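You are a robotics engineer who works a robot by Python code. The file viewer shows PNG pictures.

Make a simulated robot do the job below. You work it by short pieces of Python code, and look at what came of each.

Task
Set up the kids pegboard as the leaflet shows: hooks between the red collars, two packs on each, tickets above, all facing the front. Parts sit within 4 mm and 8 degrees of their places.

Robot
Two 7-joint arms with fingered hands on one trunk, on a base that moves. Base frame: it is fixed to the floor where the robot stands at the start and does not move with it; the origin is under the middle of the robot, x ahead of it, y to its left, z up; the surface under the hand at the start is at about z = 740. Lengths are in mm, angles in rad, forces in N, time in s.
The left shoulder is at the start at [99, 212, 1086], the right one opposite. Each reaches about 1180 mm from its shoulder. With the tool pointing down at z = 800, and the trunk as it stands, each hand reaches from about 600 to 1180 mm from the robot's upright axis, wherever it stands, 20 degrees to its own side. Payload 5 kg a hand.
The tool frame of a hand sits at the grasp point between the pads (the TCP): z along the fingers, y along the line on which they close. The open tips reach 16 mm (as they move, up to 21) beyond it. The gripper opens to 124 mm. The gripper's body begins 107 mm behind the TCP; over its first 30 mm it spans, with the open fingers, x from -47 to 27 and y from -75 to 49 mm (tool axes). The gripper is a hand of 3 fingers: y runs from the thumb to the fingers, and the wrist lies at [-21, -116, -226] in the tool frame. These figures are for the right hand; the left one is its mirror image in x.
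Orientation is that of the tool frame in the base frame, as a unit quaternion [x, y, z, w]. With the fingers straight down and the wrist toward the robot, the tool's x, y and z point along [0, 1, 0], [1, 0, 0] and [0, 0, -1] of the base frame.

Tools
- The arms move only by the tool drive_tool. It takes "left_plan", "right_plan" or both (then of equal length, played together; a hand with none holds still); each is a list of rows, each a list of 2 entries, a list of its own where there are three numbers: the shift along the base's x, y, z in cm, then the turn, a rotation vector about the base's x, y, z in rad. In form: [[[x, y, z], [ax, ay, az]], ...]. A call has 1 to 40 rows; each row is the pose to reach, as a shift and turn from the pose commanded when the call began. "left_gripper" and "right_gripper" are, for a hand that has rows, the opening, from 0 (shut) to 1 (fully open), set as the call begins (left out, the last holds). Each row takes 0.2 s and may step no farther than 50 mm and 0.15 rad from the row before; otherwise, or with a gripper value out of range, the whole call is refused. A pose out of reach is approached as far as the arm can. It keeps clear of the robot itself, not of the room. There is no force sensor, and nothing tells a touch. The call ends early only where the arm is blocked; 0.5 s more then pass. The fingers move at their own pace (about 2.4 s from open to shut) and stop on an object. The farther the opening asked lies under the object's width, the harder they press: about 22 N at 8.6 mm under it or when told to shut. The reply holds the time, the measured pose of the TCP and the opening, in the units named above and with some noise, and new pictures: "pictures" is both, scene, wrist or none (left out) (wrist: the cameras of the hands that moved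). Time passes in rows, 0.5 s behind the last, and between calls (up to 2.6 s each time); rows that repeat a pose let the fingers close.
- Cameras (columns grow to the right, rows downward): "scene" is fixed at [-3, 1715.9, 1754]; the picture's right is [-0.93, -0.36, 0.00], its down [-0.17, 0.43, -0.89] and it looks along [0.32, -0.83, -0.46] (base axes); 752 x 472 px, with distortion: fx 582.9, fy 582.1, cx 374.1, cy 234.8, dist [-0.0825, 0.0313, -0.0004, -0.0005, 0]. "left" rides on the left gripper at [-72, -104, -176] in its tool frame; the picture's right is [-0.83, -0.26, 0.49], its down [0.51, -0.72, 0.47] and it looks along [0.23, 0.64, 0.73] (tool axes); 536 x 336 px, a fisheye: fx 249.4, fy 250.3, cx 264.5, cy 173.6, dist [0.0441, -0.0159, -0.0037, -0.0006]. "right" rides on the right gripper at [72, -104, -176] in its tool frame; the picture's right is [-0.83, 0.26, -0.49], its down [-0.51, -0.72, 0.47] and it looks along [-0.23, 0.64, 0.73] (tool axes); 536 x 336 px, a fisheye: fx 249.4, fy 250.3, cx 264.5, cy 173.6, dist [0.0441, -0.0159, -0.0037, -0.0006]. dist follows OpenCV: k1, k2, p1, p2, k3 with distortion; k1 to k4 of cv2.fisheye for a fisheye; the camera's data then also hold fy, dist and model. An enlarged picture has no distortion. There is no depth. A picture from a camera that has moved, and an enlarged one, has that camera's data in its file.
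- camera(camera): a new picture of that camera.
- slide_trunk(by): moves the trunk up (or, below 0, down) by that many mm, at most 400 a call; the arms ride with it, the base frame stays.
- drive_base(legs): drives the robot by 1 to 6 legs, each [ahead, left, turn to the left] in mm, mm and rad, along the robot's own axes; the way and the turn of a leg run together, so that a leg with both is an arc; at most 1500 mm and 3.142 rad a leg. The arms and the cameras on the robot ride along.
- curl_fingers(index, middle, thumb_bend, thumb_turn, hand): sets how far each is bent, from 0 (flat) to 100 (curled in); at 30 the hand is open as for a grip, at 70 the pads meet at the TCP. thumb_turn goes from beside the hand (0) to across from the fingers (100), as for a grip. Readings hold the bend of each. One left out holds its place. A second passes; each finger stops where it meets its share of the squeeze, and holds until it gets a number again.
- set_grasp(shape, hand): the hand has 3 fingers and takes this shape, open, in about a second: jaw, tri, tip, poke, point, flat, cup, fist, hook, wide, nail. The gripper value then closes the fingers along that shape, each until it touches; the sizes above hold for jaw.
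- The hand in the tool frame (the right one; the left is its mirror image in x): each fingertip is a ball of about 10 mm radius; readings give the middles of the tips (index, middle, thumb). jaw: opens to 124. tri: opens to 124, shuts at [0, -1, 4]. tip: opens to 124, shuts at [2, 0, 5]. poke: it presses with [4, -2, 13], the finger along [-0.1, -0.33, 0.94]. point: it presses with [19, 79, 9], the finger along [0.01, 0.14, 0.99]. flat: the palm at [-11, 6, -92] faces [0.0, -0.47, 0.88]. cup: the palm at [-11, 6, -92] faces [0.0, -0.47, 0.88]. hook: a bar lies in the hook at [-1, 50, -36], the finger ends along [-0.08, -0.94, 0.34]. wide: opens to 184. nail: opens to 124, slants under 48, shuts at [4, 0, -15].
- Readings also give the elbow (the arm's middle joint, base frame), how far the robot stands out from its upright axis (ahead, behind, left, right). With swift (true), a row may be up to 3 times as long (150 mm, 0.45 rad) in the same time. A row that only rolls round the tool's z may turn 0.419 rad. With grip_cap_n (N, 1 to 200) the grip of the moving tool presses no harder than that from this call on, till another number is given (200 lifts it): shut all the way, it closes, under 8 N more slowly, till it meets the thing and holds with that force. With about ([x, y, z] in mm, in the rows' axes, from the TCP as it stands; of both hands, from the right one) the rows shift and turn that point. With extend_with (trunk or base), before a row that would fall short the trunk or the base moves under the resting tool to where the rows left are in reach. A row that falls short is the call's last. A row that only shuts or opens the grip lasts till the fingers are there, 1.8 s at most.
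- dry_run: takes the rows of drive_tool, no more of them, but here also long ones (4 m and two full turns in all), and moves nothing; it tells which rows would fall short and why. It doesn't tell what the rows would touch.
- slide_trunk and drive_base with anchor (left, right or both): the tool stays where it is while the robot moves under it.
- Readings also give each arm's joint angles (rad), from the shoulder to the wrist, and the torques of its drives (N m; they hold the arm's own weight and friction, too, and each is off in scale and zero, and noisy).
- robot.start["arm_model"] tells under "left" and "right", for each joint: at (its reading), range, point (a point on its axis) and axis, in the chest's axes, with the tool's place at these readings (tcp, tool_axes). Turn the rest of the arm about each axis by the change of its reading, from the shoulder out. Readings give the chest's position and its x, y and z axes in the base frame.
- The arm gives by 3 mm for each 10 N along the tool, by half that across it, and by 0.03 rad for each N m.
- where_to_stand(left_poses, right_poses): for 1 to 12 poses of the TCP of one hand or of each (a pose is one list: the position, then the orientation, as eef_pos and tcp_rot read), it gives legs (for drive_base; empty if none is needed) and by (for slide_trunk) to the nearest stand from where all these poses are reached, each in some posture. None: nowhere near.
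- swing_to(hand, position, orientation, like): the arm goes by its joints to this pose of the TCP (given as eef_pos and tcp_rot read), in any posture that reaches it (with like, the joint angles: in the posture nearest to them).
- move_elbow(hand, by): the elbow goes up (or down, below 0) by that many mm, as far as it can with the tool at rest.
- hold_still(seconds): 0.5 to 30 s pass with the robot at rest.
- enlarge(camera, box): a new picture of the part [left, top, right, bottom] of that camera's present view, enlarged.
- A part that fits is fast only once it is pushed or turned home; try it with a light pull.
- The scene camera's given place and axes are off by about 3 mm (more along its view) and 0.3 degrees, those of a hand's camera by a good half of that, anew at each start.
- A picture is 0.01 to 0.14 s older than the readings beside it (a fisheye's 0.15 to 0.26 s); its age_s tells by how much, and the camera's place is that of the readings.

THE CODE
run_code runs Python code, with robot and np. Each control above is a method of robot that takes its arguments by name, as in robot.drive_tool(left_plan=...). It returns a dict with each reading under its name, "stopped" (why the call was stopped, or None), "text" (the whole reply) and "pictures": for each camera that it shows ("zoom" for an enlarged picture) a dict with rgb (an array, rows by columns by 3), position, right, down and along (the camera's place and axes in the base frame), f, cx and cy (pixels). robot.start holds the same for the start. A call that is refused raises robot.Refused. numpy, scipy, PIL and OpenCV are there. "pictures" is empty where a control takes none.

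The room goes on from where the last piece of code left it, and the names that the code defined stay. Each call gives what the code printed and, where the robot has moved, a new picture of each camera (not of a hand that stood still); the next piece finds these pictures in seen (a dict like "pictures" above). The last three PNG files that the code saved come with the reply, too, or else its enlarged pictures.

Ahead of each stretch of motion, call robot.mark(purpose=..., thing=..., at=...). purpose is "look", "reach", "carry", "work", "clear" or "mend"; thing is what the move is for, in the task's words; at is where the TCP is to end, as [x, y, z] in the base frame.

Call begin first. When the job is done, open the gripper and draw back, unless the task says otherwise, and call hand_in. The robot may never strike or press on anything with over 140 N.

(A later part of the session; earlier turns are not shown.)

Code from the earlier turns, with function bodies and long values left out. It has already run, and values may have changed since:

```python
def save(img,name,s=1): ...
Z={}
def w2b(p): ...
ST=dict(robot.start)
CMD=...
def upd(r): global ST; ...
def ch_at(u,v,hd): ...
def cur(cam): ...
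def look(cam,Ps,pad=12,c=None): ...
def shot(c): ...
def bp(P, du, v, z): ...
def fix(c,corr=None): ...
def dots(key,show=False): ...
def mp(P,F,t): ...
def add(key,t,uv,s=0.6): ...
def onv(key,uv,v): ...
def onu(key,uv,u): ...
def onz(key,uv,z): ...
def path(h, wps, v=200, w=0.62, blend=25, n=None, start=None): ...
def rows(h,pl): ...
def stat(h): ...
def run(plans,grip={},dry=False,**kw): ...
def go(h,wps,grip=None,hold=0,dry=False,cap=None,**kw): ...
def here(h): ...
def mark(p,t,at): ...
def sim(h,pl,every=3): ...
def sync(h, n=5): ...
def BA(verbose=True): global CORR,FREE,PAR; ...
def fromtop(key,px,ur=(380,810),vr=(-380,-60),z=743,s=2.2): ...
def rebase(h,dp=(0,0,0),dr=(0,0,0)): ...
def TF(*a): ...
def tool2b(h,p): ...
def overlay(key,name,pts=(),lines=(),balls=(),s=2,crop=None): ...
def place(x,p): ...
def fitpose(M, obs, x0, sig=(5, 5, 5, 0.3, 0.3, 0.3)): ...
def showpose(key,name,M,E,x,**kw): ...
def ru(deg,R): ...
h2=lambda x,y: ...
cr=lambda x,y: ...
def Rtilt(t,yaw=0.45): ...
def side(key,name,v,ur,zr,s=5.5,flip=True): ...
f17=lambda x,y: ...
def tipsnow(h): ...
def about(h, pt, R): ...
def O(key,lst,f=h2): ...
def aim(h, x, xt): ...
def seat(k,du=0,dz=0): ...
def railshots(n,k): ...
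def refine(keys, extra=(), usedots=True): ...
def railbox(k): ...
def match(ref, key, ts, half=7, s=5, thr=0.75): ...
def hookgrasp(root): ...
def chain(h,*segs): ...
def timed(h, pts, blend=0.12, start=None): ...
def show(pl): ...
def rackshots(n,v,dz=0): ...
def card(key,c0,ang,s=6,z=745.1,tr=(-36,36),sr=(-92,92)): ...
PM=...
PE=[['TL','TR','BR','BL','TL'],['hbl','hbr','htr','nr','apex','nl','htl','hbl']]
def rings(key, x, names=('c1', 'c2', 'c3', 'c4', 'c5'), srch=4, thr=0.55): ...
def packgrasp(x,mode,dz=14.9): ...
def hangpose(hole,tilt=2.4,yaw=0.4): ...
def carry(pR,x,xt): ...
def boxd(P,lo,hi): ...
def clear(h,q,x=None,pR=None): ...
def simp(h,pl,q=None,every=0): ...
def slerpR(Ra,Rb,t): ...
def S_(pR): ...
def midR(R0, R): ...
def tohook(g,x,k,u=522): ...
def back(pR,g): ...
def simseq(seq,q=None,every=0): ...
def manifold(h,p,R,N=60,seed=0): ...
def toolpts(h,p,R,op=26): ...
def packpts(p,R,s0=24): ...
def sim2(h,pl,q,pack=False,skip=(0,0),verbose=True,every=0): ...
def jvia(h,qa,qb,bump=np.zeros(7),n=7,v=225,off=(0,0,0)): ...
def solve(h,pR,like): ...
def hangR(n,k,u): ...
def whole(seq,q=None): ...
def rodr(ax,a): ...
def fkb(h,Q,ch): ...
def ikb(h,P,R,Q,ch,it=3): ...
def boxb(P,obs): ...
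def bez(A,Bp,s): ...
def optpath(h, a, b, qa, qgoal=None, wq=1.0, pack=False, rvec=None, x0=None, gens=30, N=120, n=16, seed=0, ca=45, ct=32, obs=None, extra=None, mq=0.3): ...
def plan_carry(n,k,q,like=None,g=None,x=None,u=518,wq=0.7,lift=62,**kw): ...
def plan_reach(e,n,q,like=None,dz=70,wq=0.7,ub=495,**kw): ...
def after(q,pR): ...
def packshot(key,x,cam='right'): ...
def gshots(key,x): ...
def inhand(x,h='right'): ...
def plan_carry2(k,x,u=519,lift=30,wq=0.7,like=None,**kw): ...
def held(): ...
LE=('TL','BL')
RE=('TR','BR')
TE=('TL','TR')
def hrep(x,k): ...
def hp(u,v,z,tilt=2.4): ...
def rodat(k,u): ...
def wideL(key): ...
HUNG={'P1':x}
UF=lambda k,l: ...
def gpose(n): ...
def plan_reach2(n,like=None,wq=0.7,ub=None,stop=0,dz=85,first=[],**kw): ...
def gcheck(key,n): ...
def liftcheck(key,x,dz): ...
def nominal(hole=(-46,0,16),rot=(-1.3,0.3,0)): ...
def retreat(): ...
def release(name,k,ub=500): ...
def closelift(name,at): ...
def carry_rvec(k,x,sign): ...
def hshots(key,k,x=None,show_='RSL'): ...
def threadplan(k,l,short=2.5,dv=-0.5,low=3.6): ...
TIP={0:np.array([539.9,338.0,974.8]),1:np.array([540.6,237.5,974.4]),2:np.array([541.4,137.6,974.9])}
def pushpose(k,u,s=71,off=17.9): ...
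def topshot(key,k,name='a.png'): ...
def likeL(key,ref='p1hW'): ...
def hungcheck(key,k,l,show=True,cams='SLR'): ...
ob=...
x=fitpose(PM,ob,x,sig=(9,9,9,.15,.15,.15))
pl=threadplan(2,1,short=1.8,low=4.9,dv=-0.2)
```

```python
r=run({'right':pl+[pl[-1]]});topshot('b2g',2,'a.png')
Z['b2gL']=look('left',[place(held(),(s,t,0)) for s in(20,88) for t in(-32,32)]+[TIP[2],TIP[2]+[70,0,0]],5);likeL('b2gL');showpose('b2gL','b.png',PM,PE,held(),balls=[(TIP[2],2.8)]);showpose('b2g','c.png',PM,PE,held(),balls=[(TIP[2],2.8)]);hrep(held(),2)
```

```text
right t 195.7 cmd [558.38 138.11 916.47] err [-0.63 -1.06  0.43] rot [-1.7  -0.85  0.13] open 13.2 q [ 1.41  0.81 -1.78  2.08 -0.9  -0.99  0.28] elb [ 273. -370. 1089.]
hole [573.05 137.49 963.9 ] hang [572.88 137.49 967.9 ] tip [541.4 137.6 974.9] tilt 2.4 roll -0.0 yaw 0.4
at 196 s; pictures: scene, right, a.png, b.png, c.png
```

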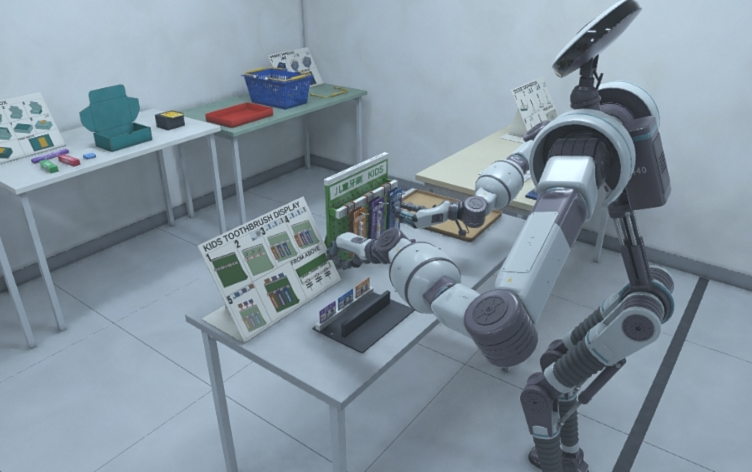

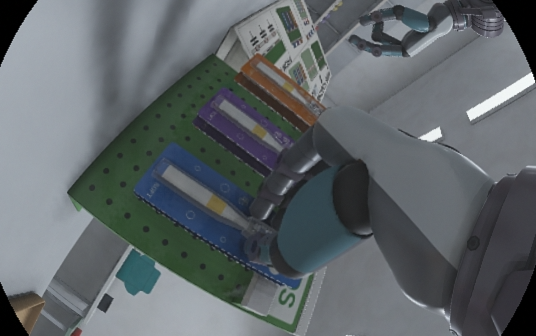

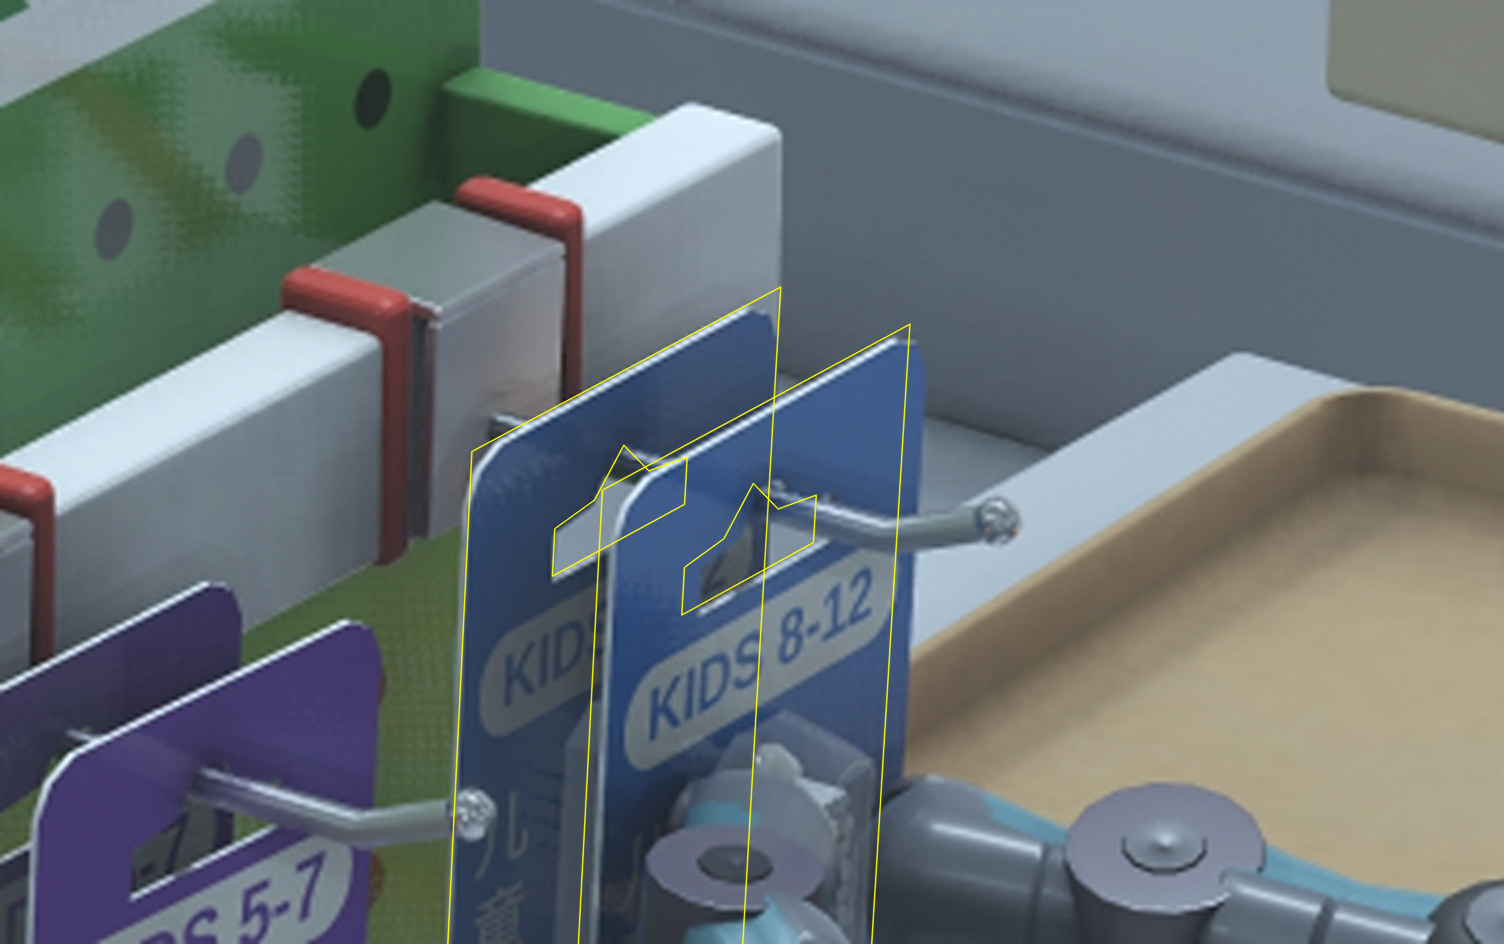

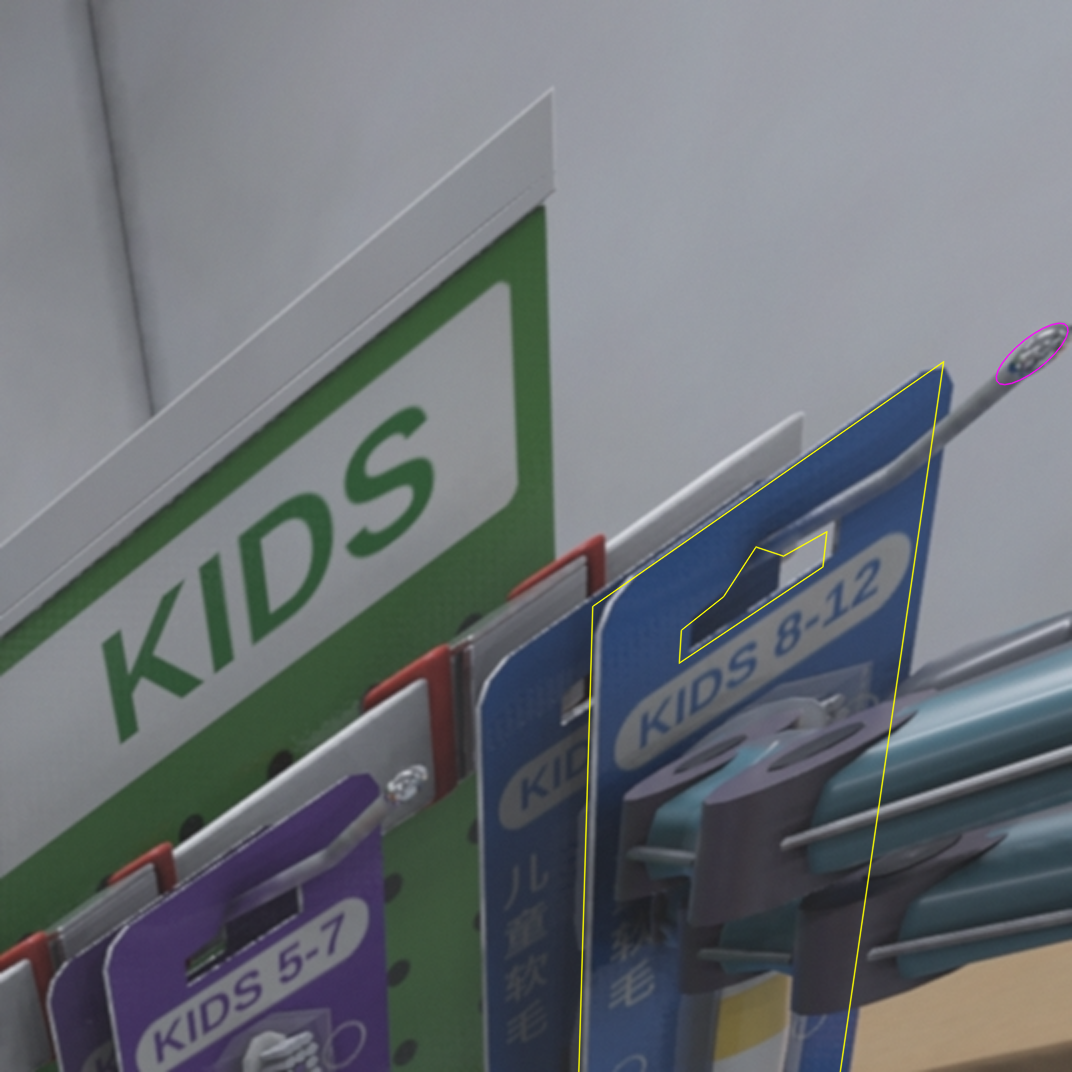

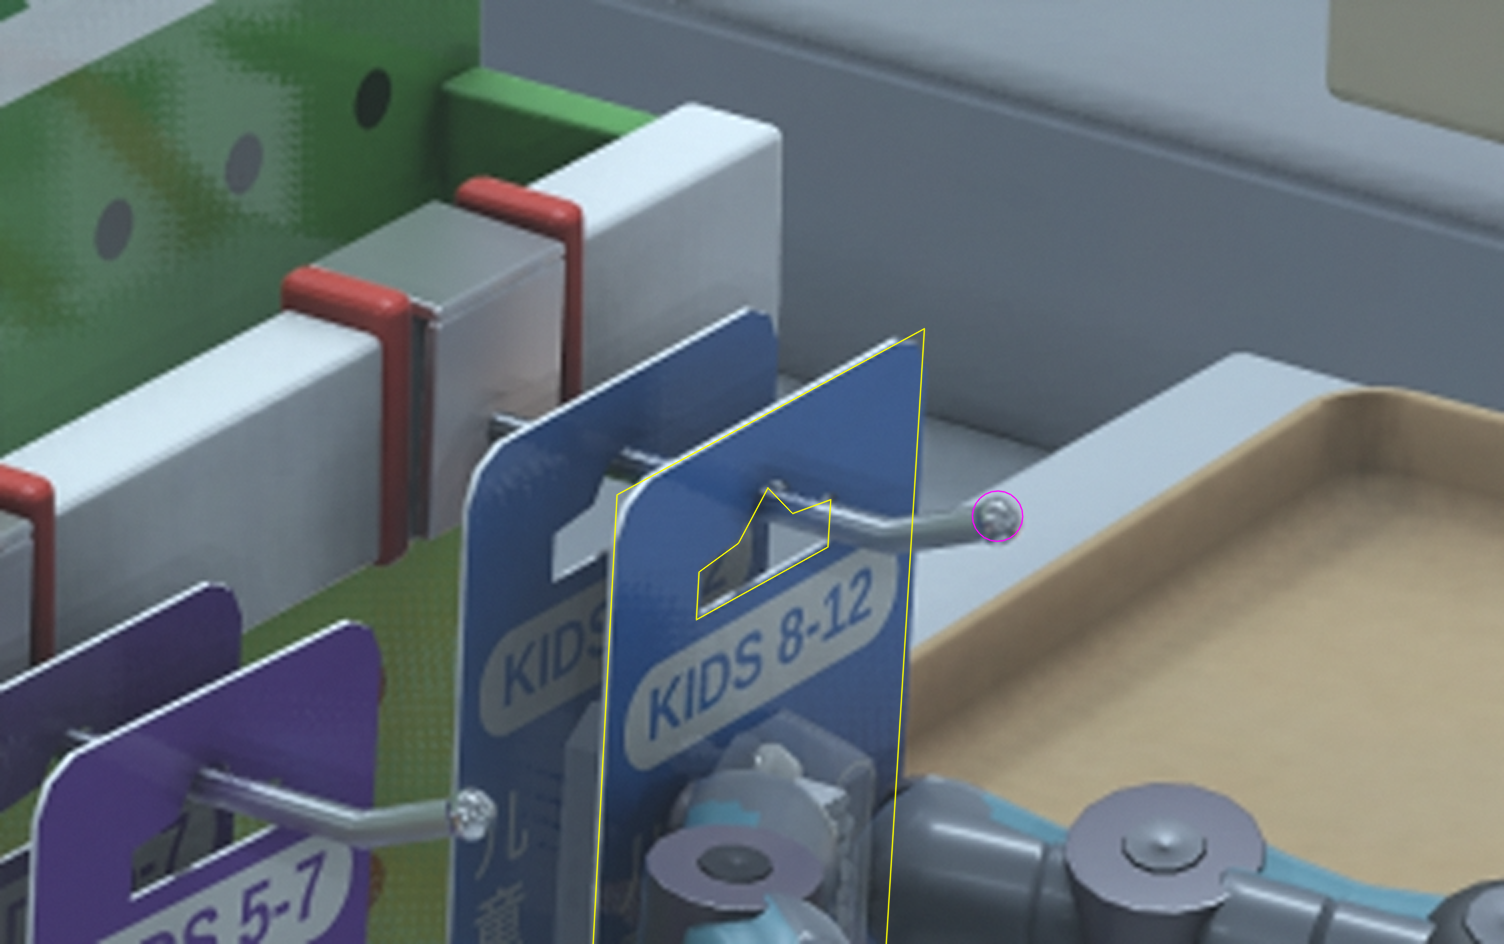

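```python
r=release('second blue pack',2,ub=495)
HUNG['B2']=hungcheck('b2h',2,1);topshot('b2i',2,'a.png')
```

```text
6 rows [(558, 138, 916), (555, 138, 916), (541, 138, 916), (517, 138, 916), (499, 138, 916), (495, 138, 916)]
right t 198.1 cmd [495.   138.11 916.47] err [0.04 0.71 0.83] rot [-1.7  -0.85  0.13] open 26.8 q [ 1.34  0.83 -1.81  2.19 -0.94 -1.08  0.21] elb [ 253. -377. 1073.]
scene ['c3']
left ['c3', 'c5']
['b2hRW'] 18 corr [ 2.7   1.68 -0.69] [-4.52  0.72  1.54] rms 0.07 []
right ['c1', 'c2', 'c3', 'c4', 'c5']
pos [575.7  137.71 894.04] rot deg [ -3.15 -92.22  -4.36] sd [0.79 0.37 0.28] [1.41 1.18 1.8 ] res [0.26 0.06 0.31 0.13 0.21 0.15 0.35 0.23]
hole [572.88 136.89 964.27] hang [572.71 136.85 968.27] tip [541.4 137.6 974.9] tilt 2.3 roll -0.7 yaw -4.7
centre minus nominal [-2.09 -0.11  0.17]
at 198 s; pictures: scene, right, b.png, c.png, a.png
```

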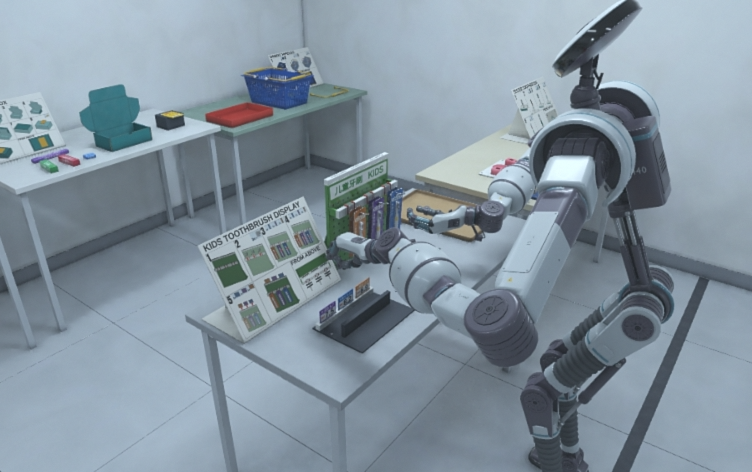

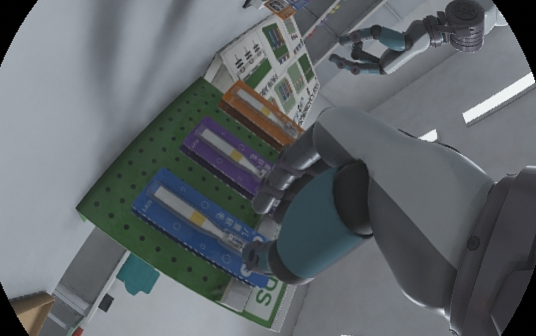

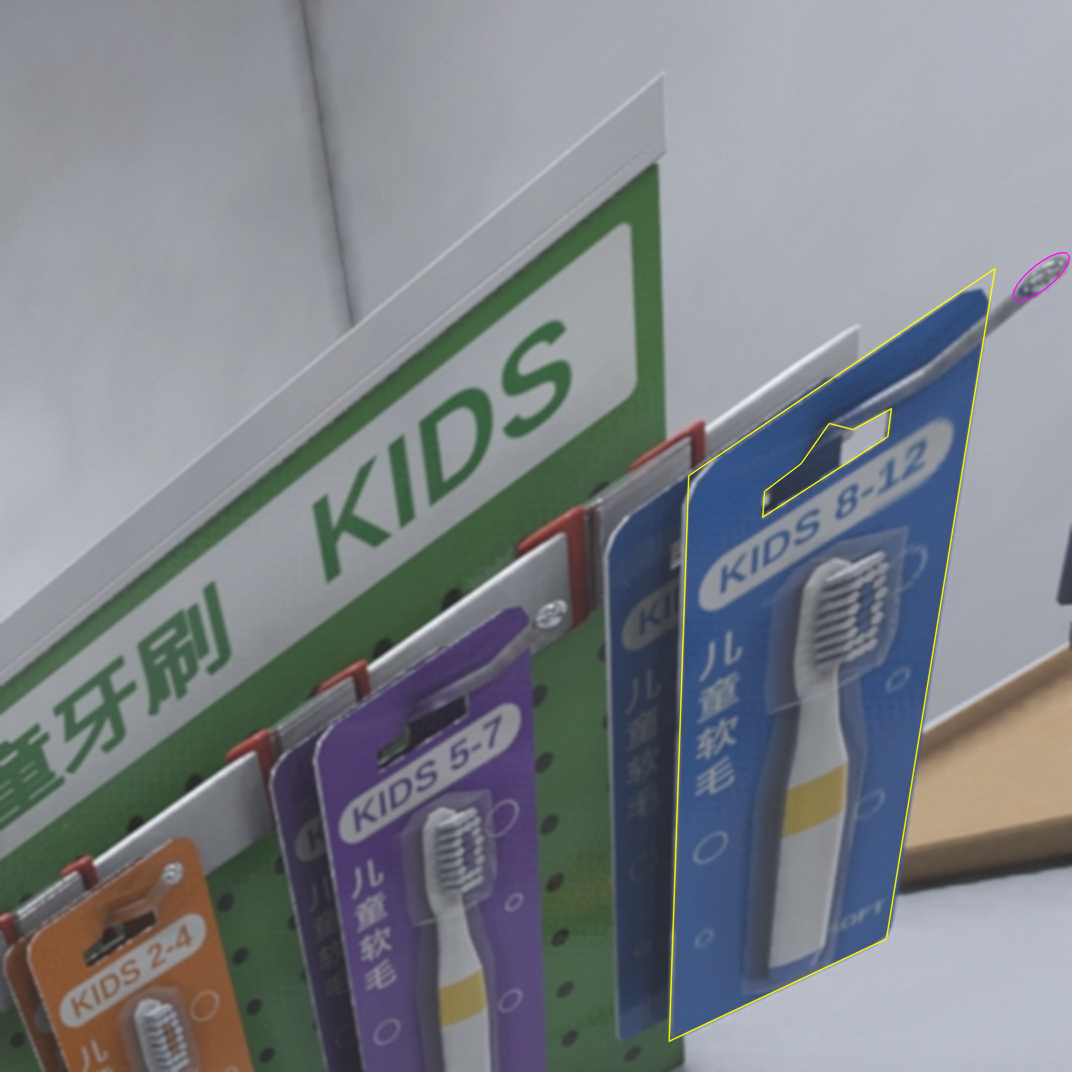

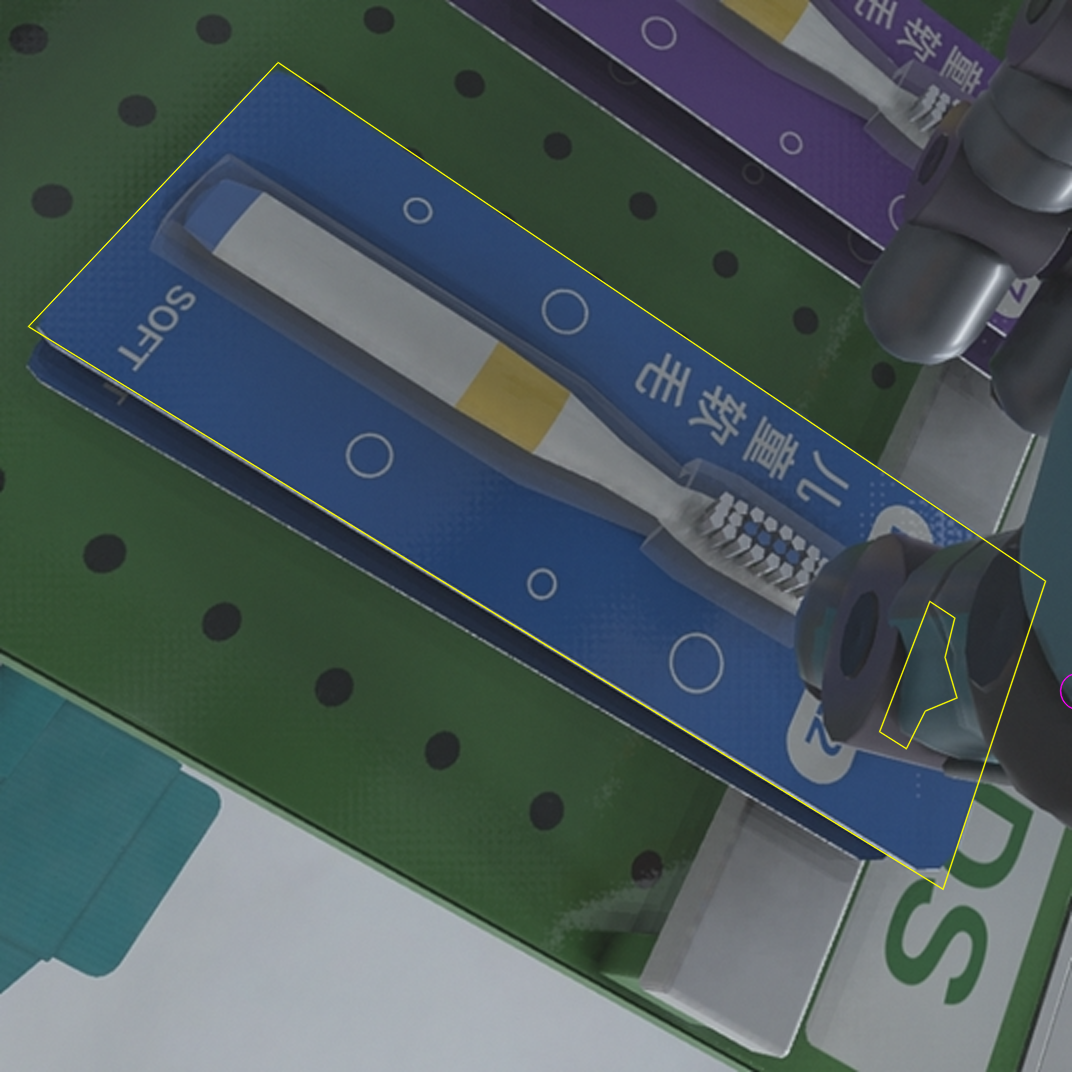

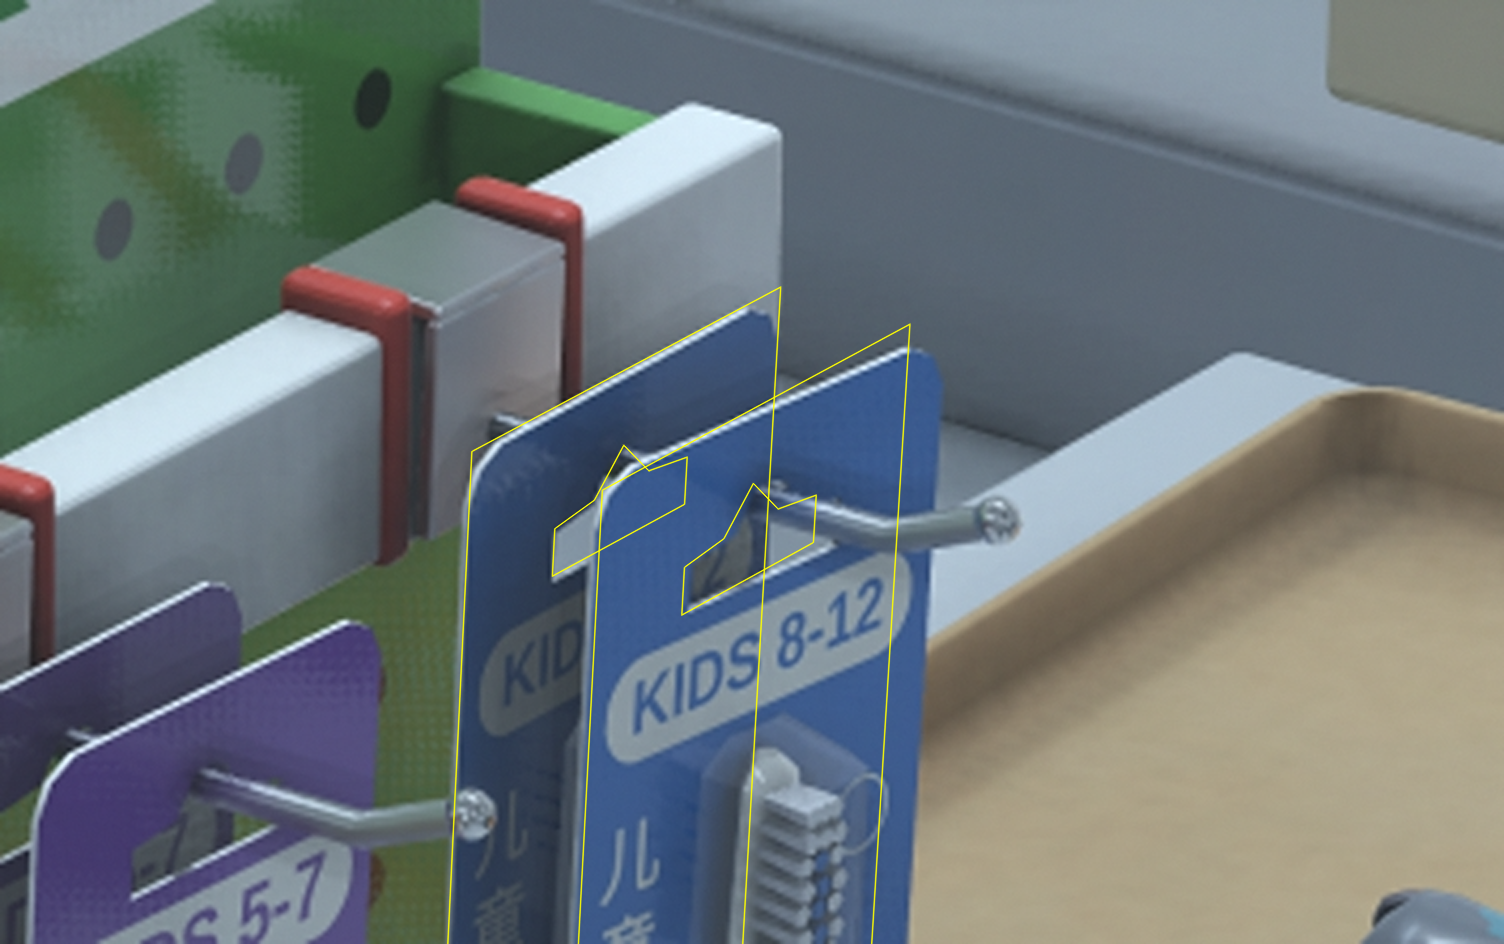

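```python
P_,R_=pushpose(2,UF(2,1),off=16.6);print(P_)
mark('mend','second blue pack',P_)
pl=timed('right',[((512,P_[1],P_[2]-1),R_,110),(P_+[-9,0,0],R_,70),(P_,R_,10)],blend=0.1);show(pl)
r=run({'right':pl+[pl[-1]]});topshot('b2j',2,'a.png')
```

```text
[558.23 138.78 964.1 ]
11 rows [(499, 138, 928), (506, 139, 947), (516, 139, 961), (529, 139, 964), (542, 139, 964), (550, 139, 964), (552, 139, 964), (554, 139, 964), (556, 139, 964), (558, 139, 964), (558, 139, 964)]
right t 200.6 cmd [558.23 138.78 964.1 ] err [ 0.11 -0.52  0.3 ] rot [-3.33  4.26 -0.75] open 26.8 q [ 1.46  0.88 -1.75  2.15 -0.89 -0.87  0.36] elb [ 264. -390. 1114.]
at 201 s; pictures: scene, right, a.png
```

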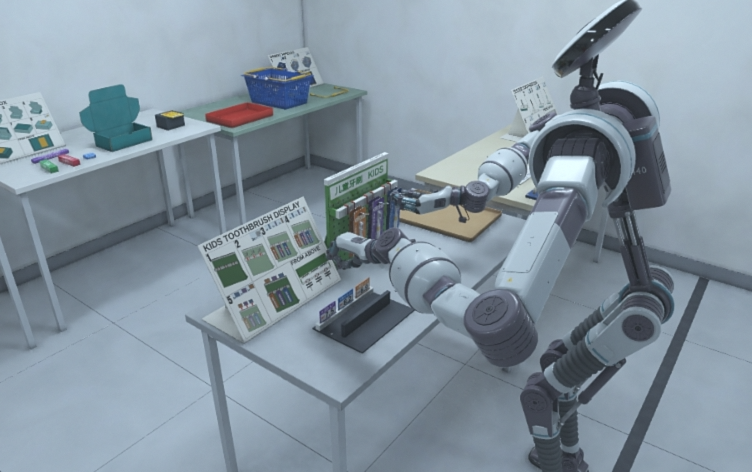

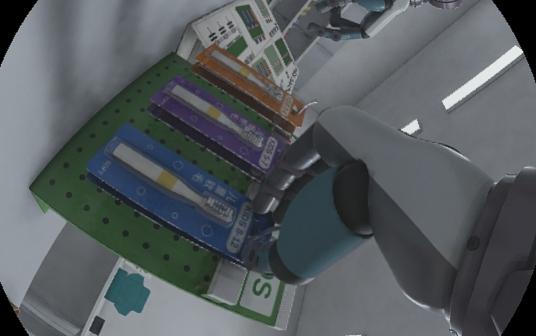

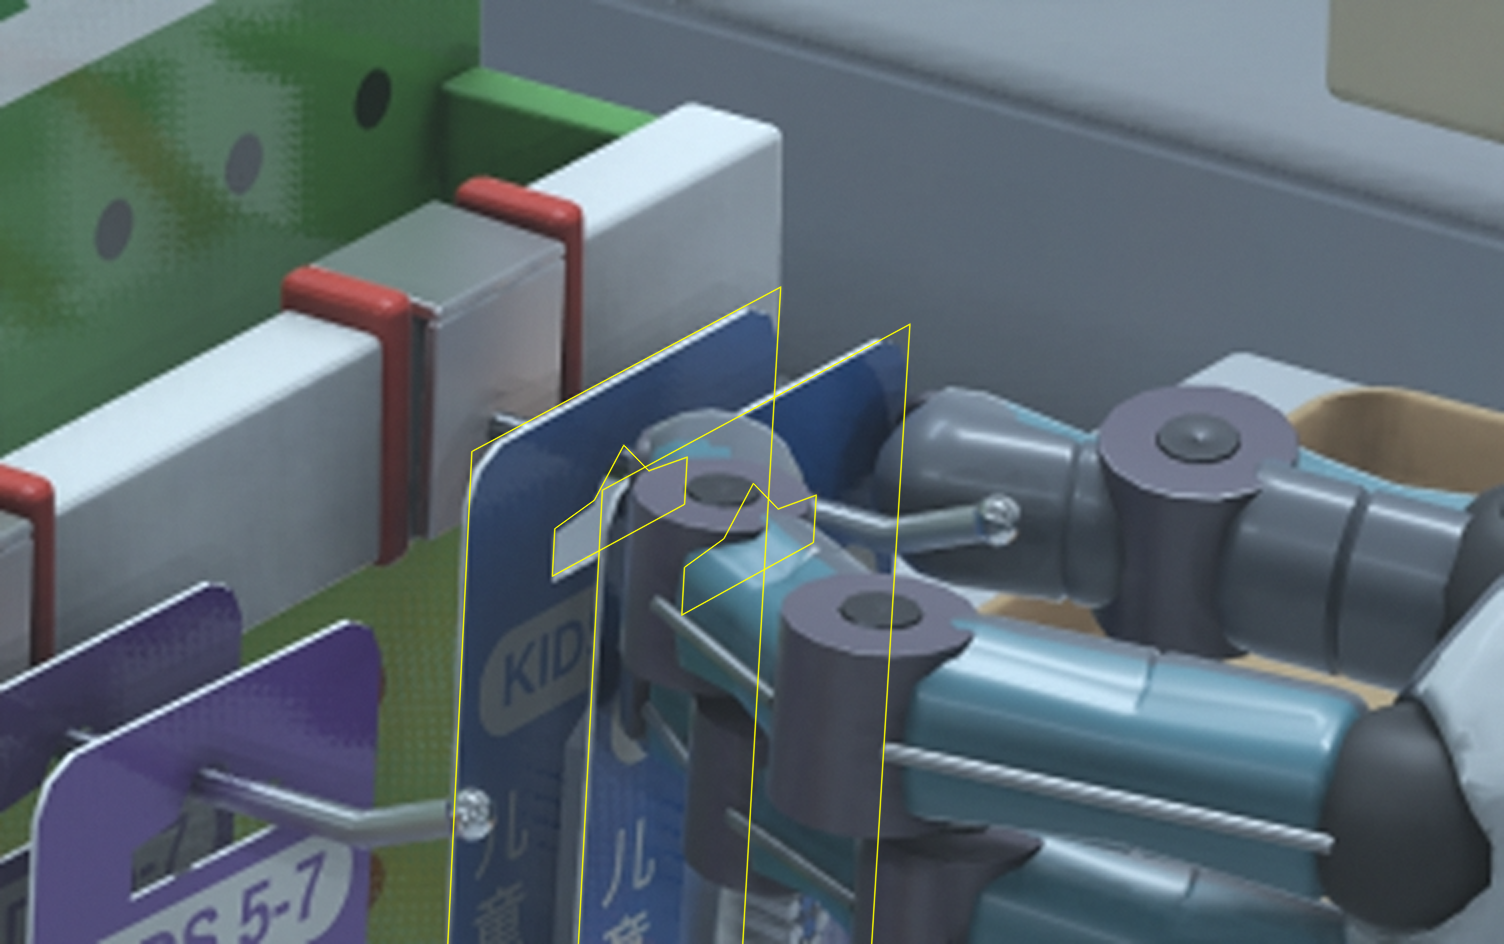

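```python
TP=[[476,v,z] for v in (410,660) for z in (745,812)]
Z['tkL']=look('left',TP,4);likeL('tkL');save(Z['tkL']['rgb'],'a.png',2)
Z['tkS']=look('scene',TP,4);save(Z['tkS']['rgb'],'b.png',2)
Z['slS']=look('scene',[[660,v,z] for v in (75,400) for z in (1055,1090)],3);save(Z['slS']['rgb'],'c.png',2)
```

```text
at 201 s; pictures: a.png, b.png, c.png
```

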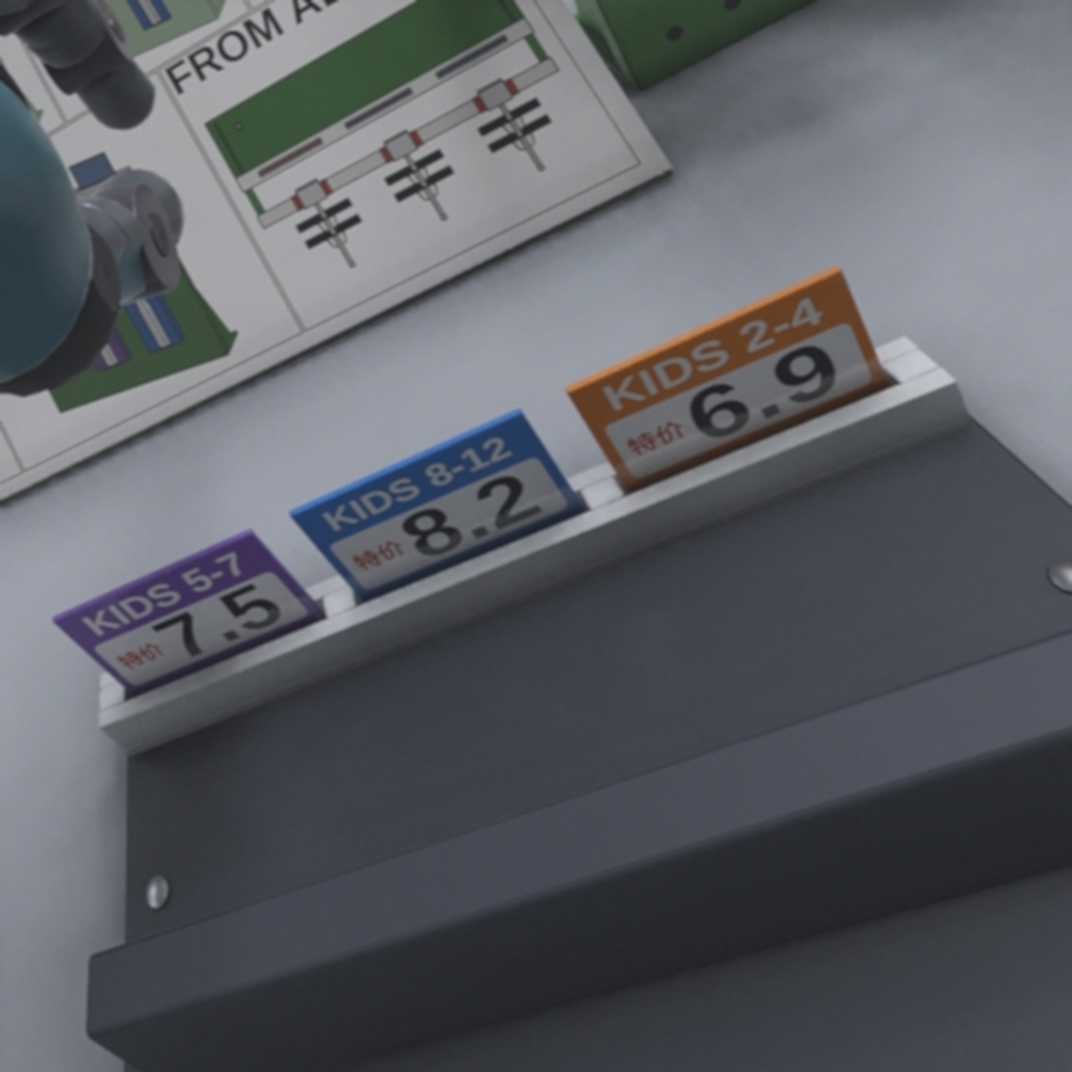

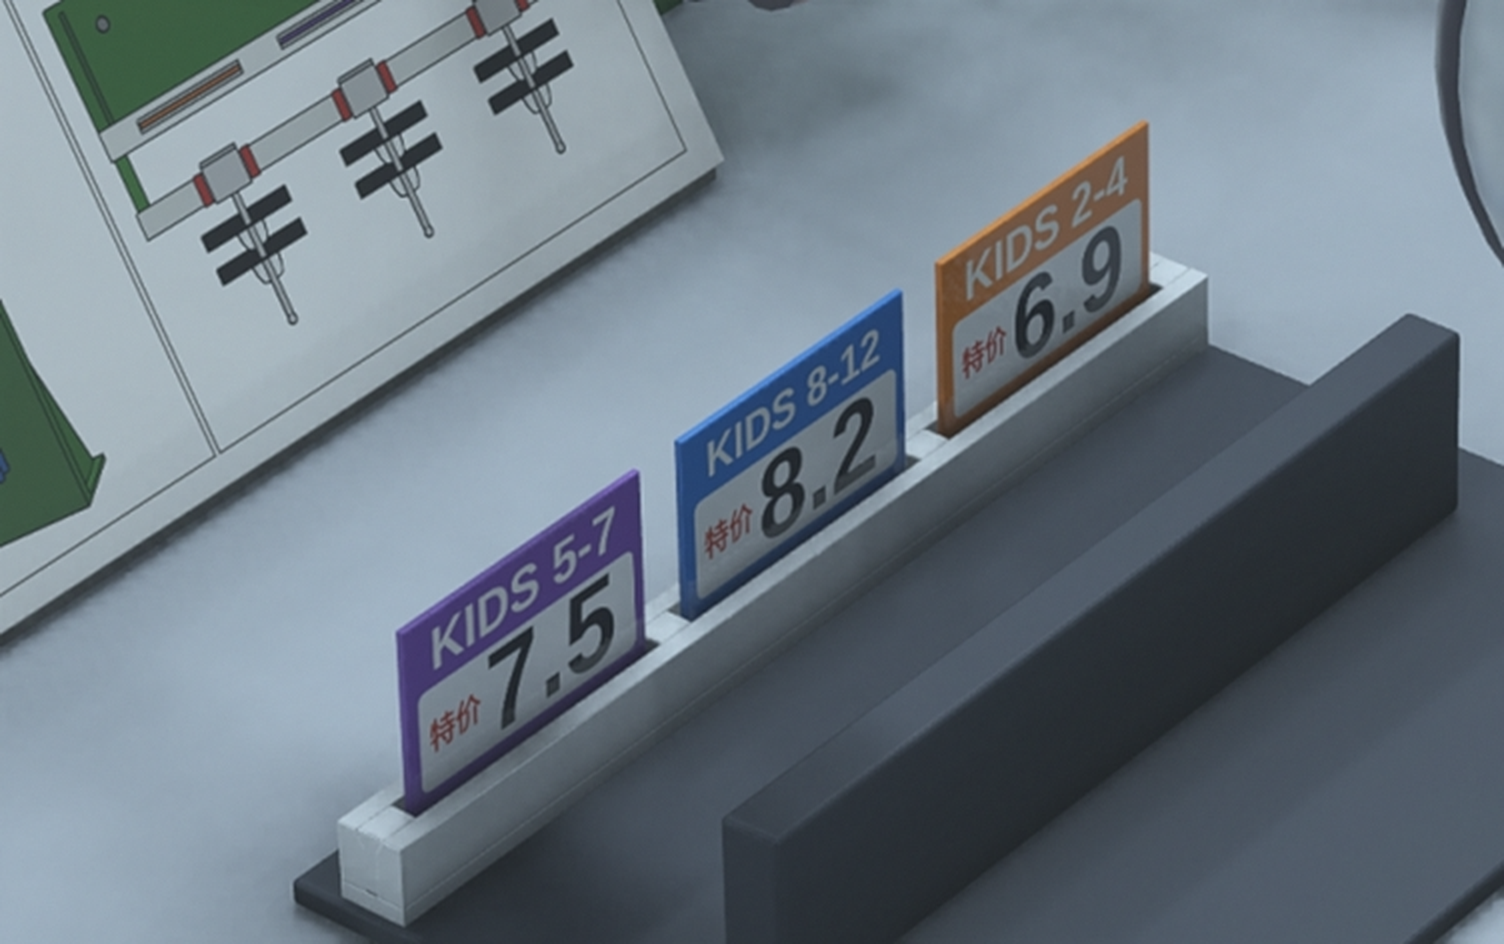

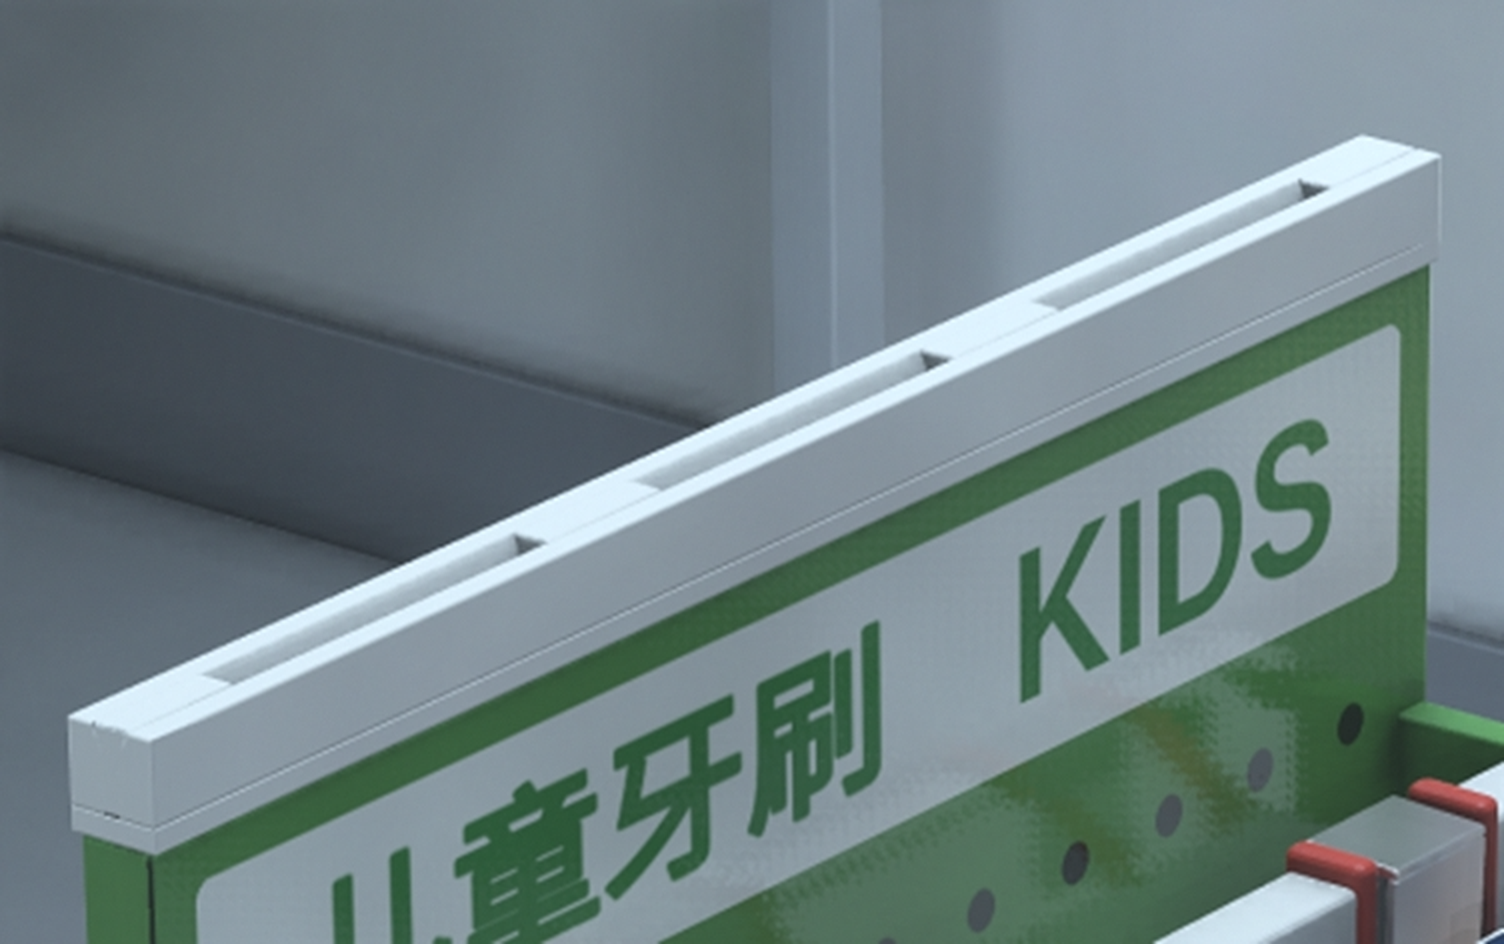

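```python
TK={}
for n,(l1,l2,s1,s2,l3,l4,s3,s4) in dict(O=((568,392),(843,272),(941,266),(1148,124),(625,493),(898,381),(947,437),(1163,289)),B=((291,513),(522,413),(681,443),(902,292),(358,604),(587,509),(694,619),(919,460)),P=((54,619),(253,533),(403,634),(639,473),(128,696),(326,617),(415,813),(662,645))).items():
    o=[TF('tkL',h2(*a),'tkS',h2(*b)) for a,b in((l1,s1),(l2,s2),(l3,s3),(l4,s4))];print(n,*[(np.round(p,1),e) for p,e in o],sep='\n   ');TK[n]=[p for p,e in o]
Z['tkS2']=look('scene',[[476,v,z] for v in (640,670) for z in (745,785)],2);save(Z['tkS2']['rgb'],'a.png',2)
Z['slS2']=look('scene',[[660,v,z] for v in (295,400) for z in (1055,1085)],2);save(Z['slS2']['rgb'],'b.png',2)
Z['tkL2']=look('left',[[476,v,z] for v in (410,495) for z in (750,808)],3);likeL('tkL2');save(Z['tkL2']['rgb'],'c.png',2)
```

```text
O
   (array([471.8, 489.5, 804.4]), array([0.4, 0.4]))
   (array([472.2, 420.1, 804.2]), array([0.6, 0.6]))
   (array([469.8, 490.6, 764.2]), array([0.5, 0.5]))
   (array([469.9, 418.6, 764. ]), array([0.1, 0.1]))
B
   (array([471.4, 571.3, 804.7]), array([0.3, 0.3]))
   (array([471.5, 502.3, 804.7]), array([0.5, 0.5]))
   (array([468.4, 572.3, 764.5]), array([0.4, 0.4]))
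   (array([468.7, 501.5, 765. ]), array([0.2, 0.2]))
P
   (array([470.6, 653.4, 804.8]), array([0.3, 0.3]))
   (array([471.1, 584.1, 804.3]), array([0.5, 0.5]))
   (array([468.9, 654.1, 764.1]), array([0.6, 0.6]))
   (array([468. , 582.8, 764.5]), array([0.2, 0.2]))
at 201 s; pictures: a.png, b.png, c.png
```

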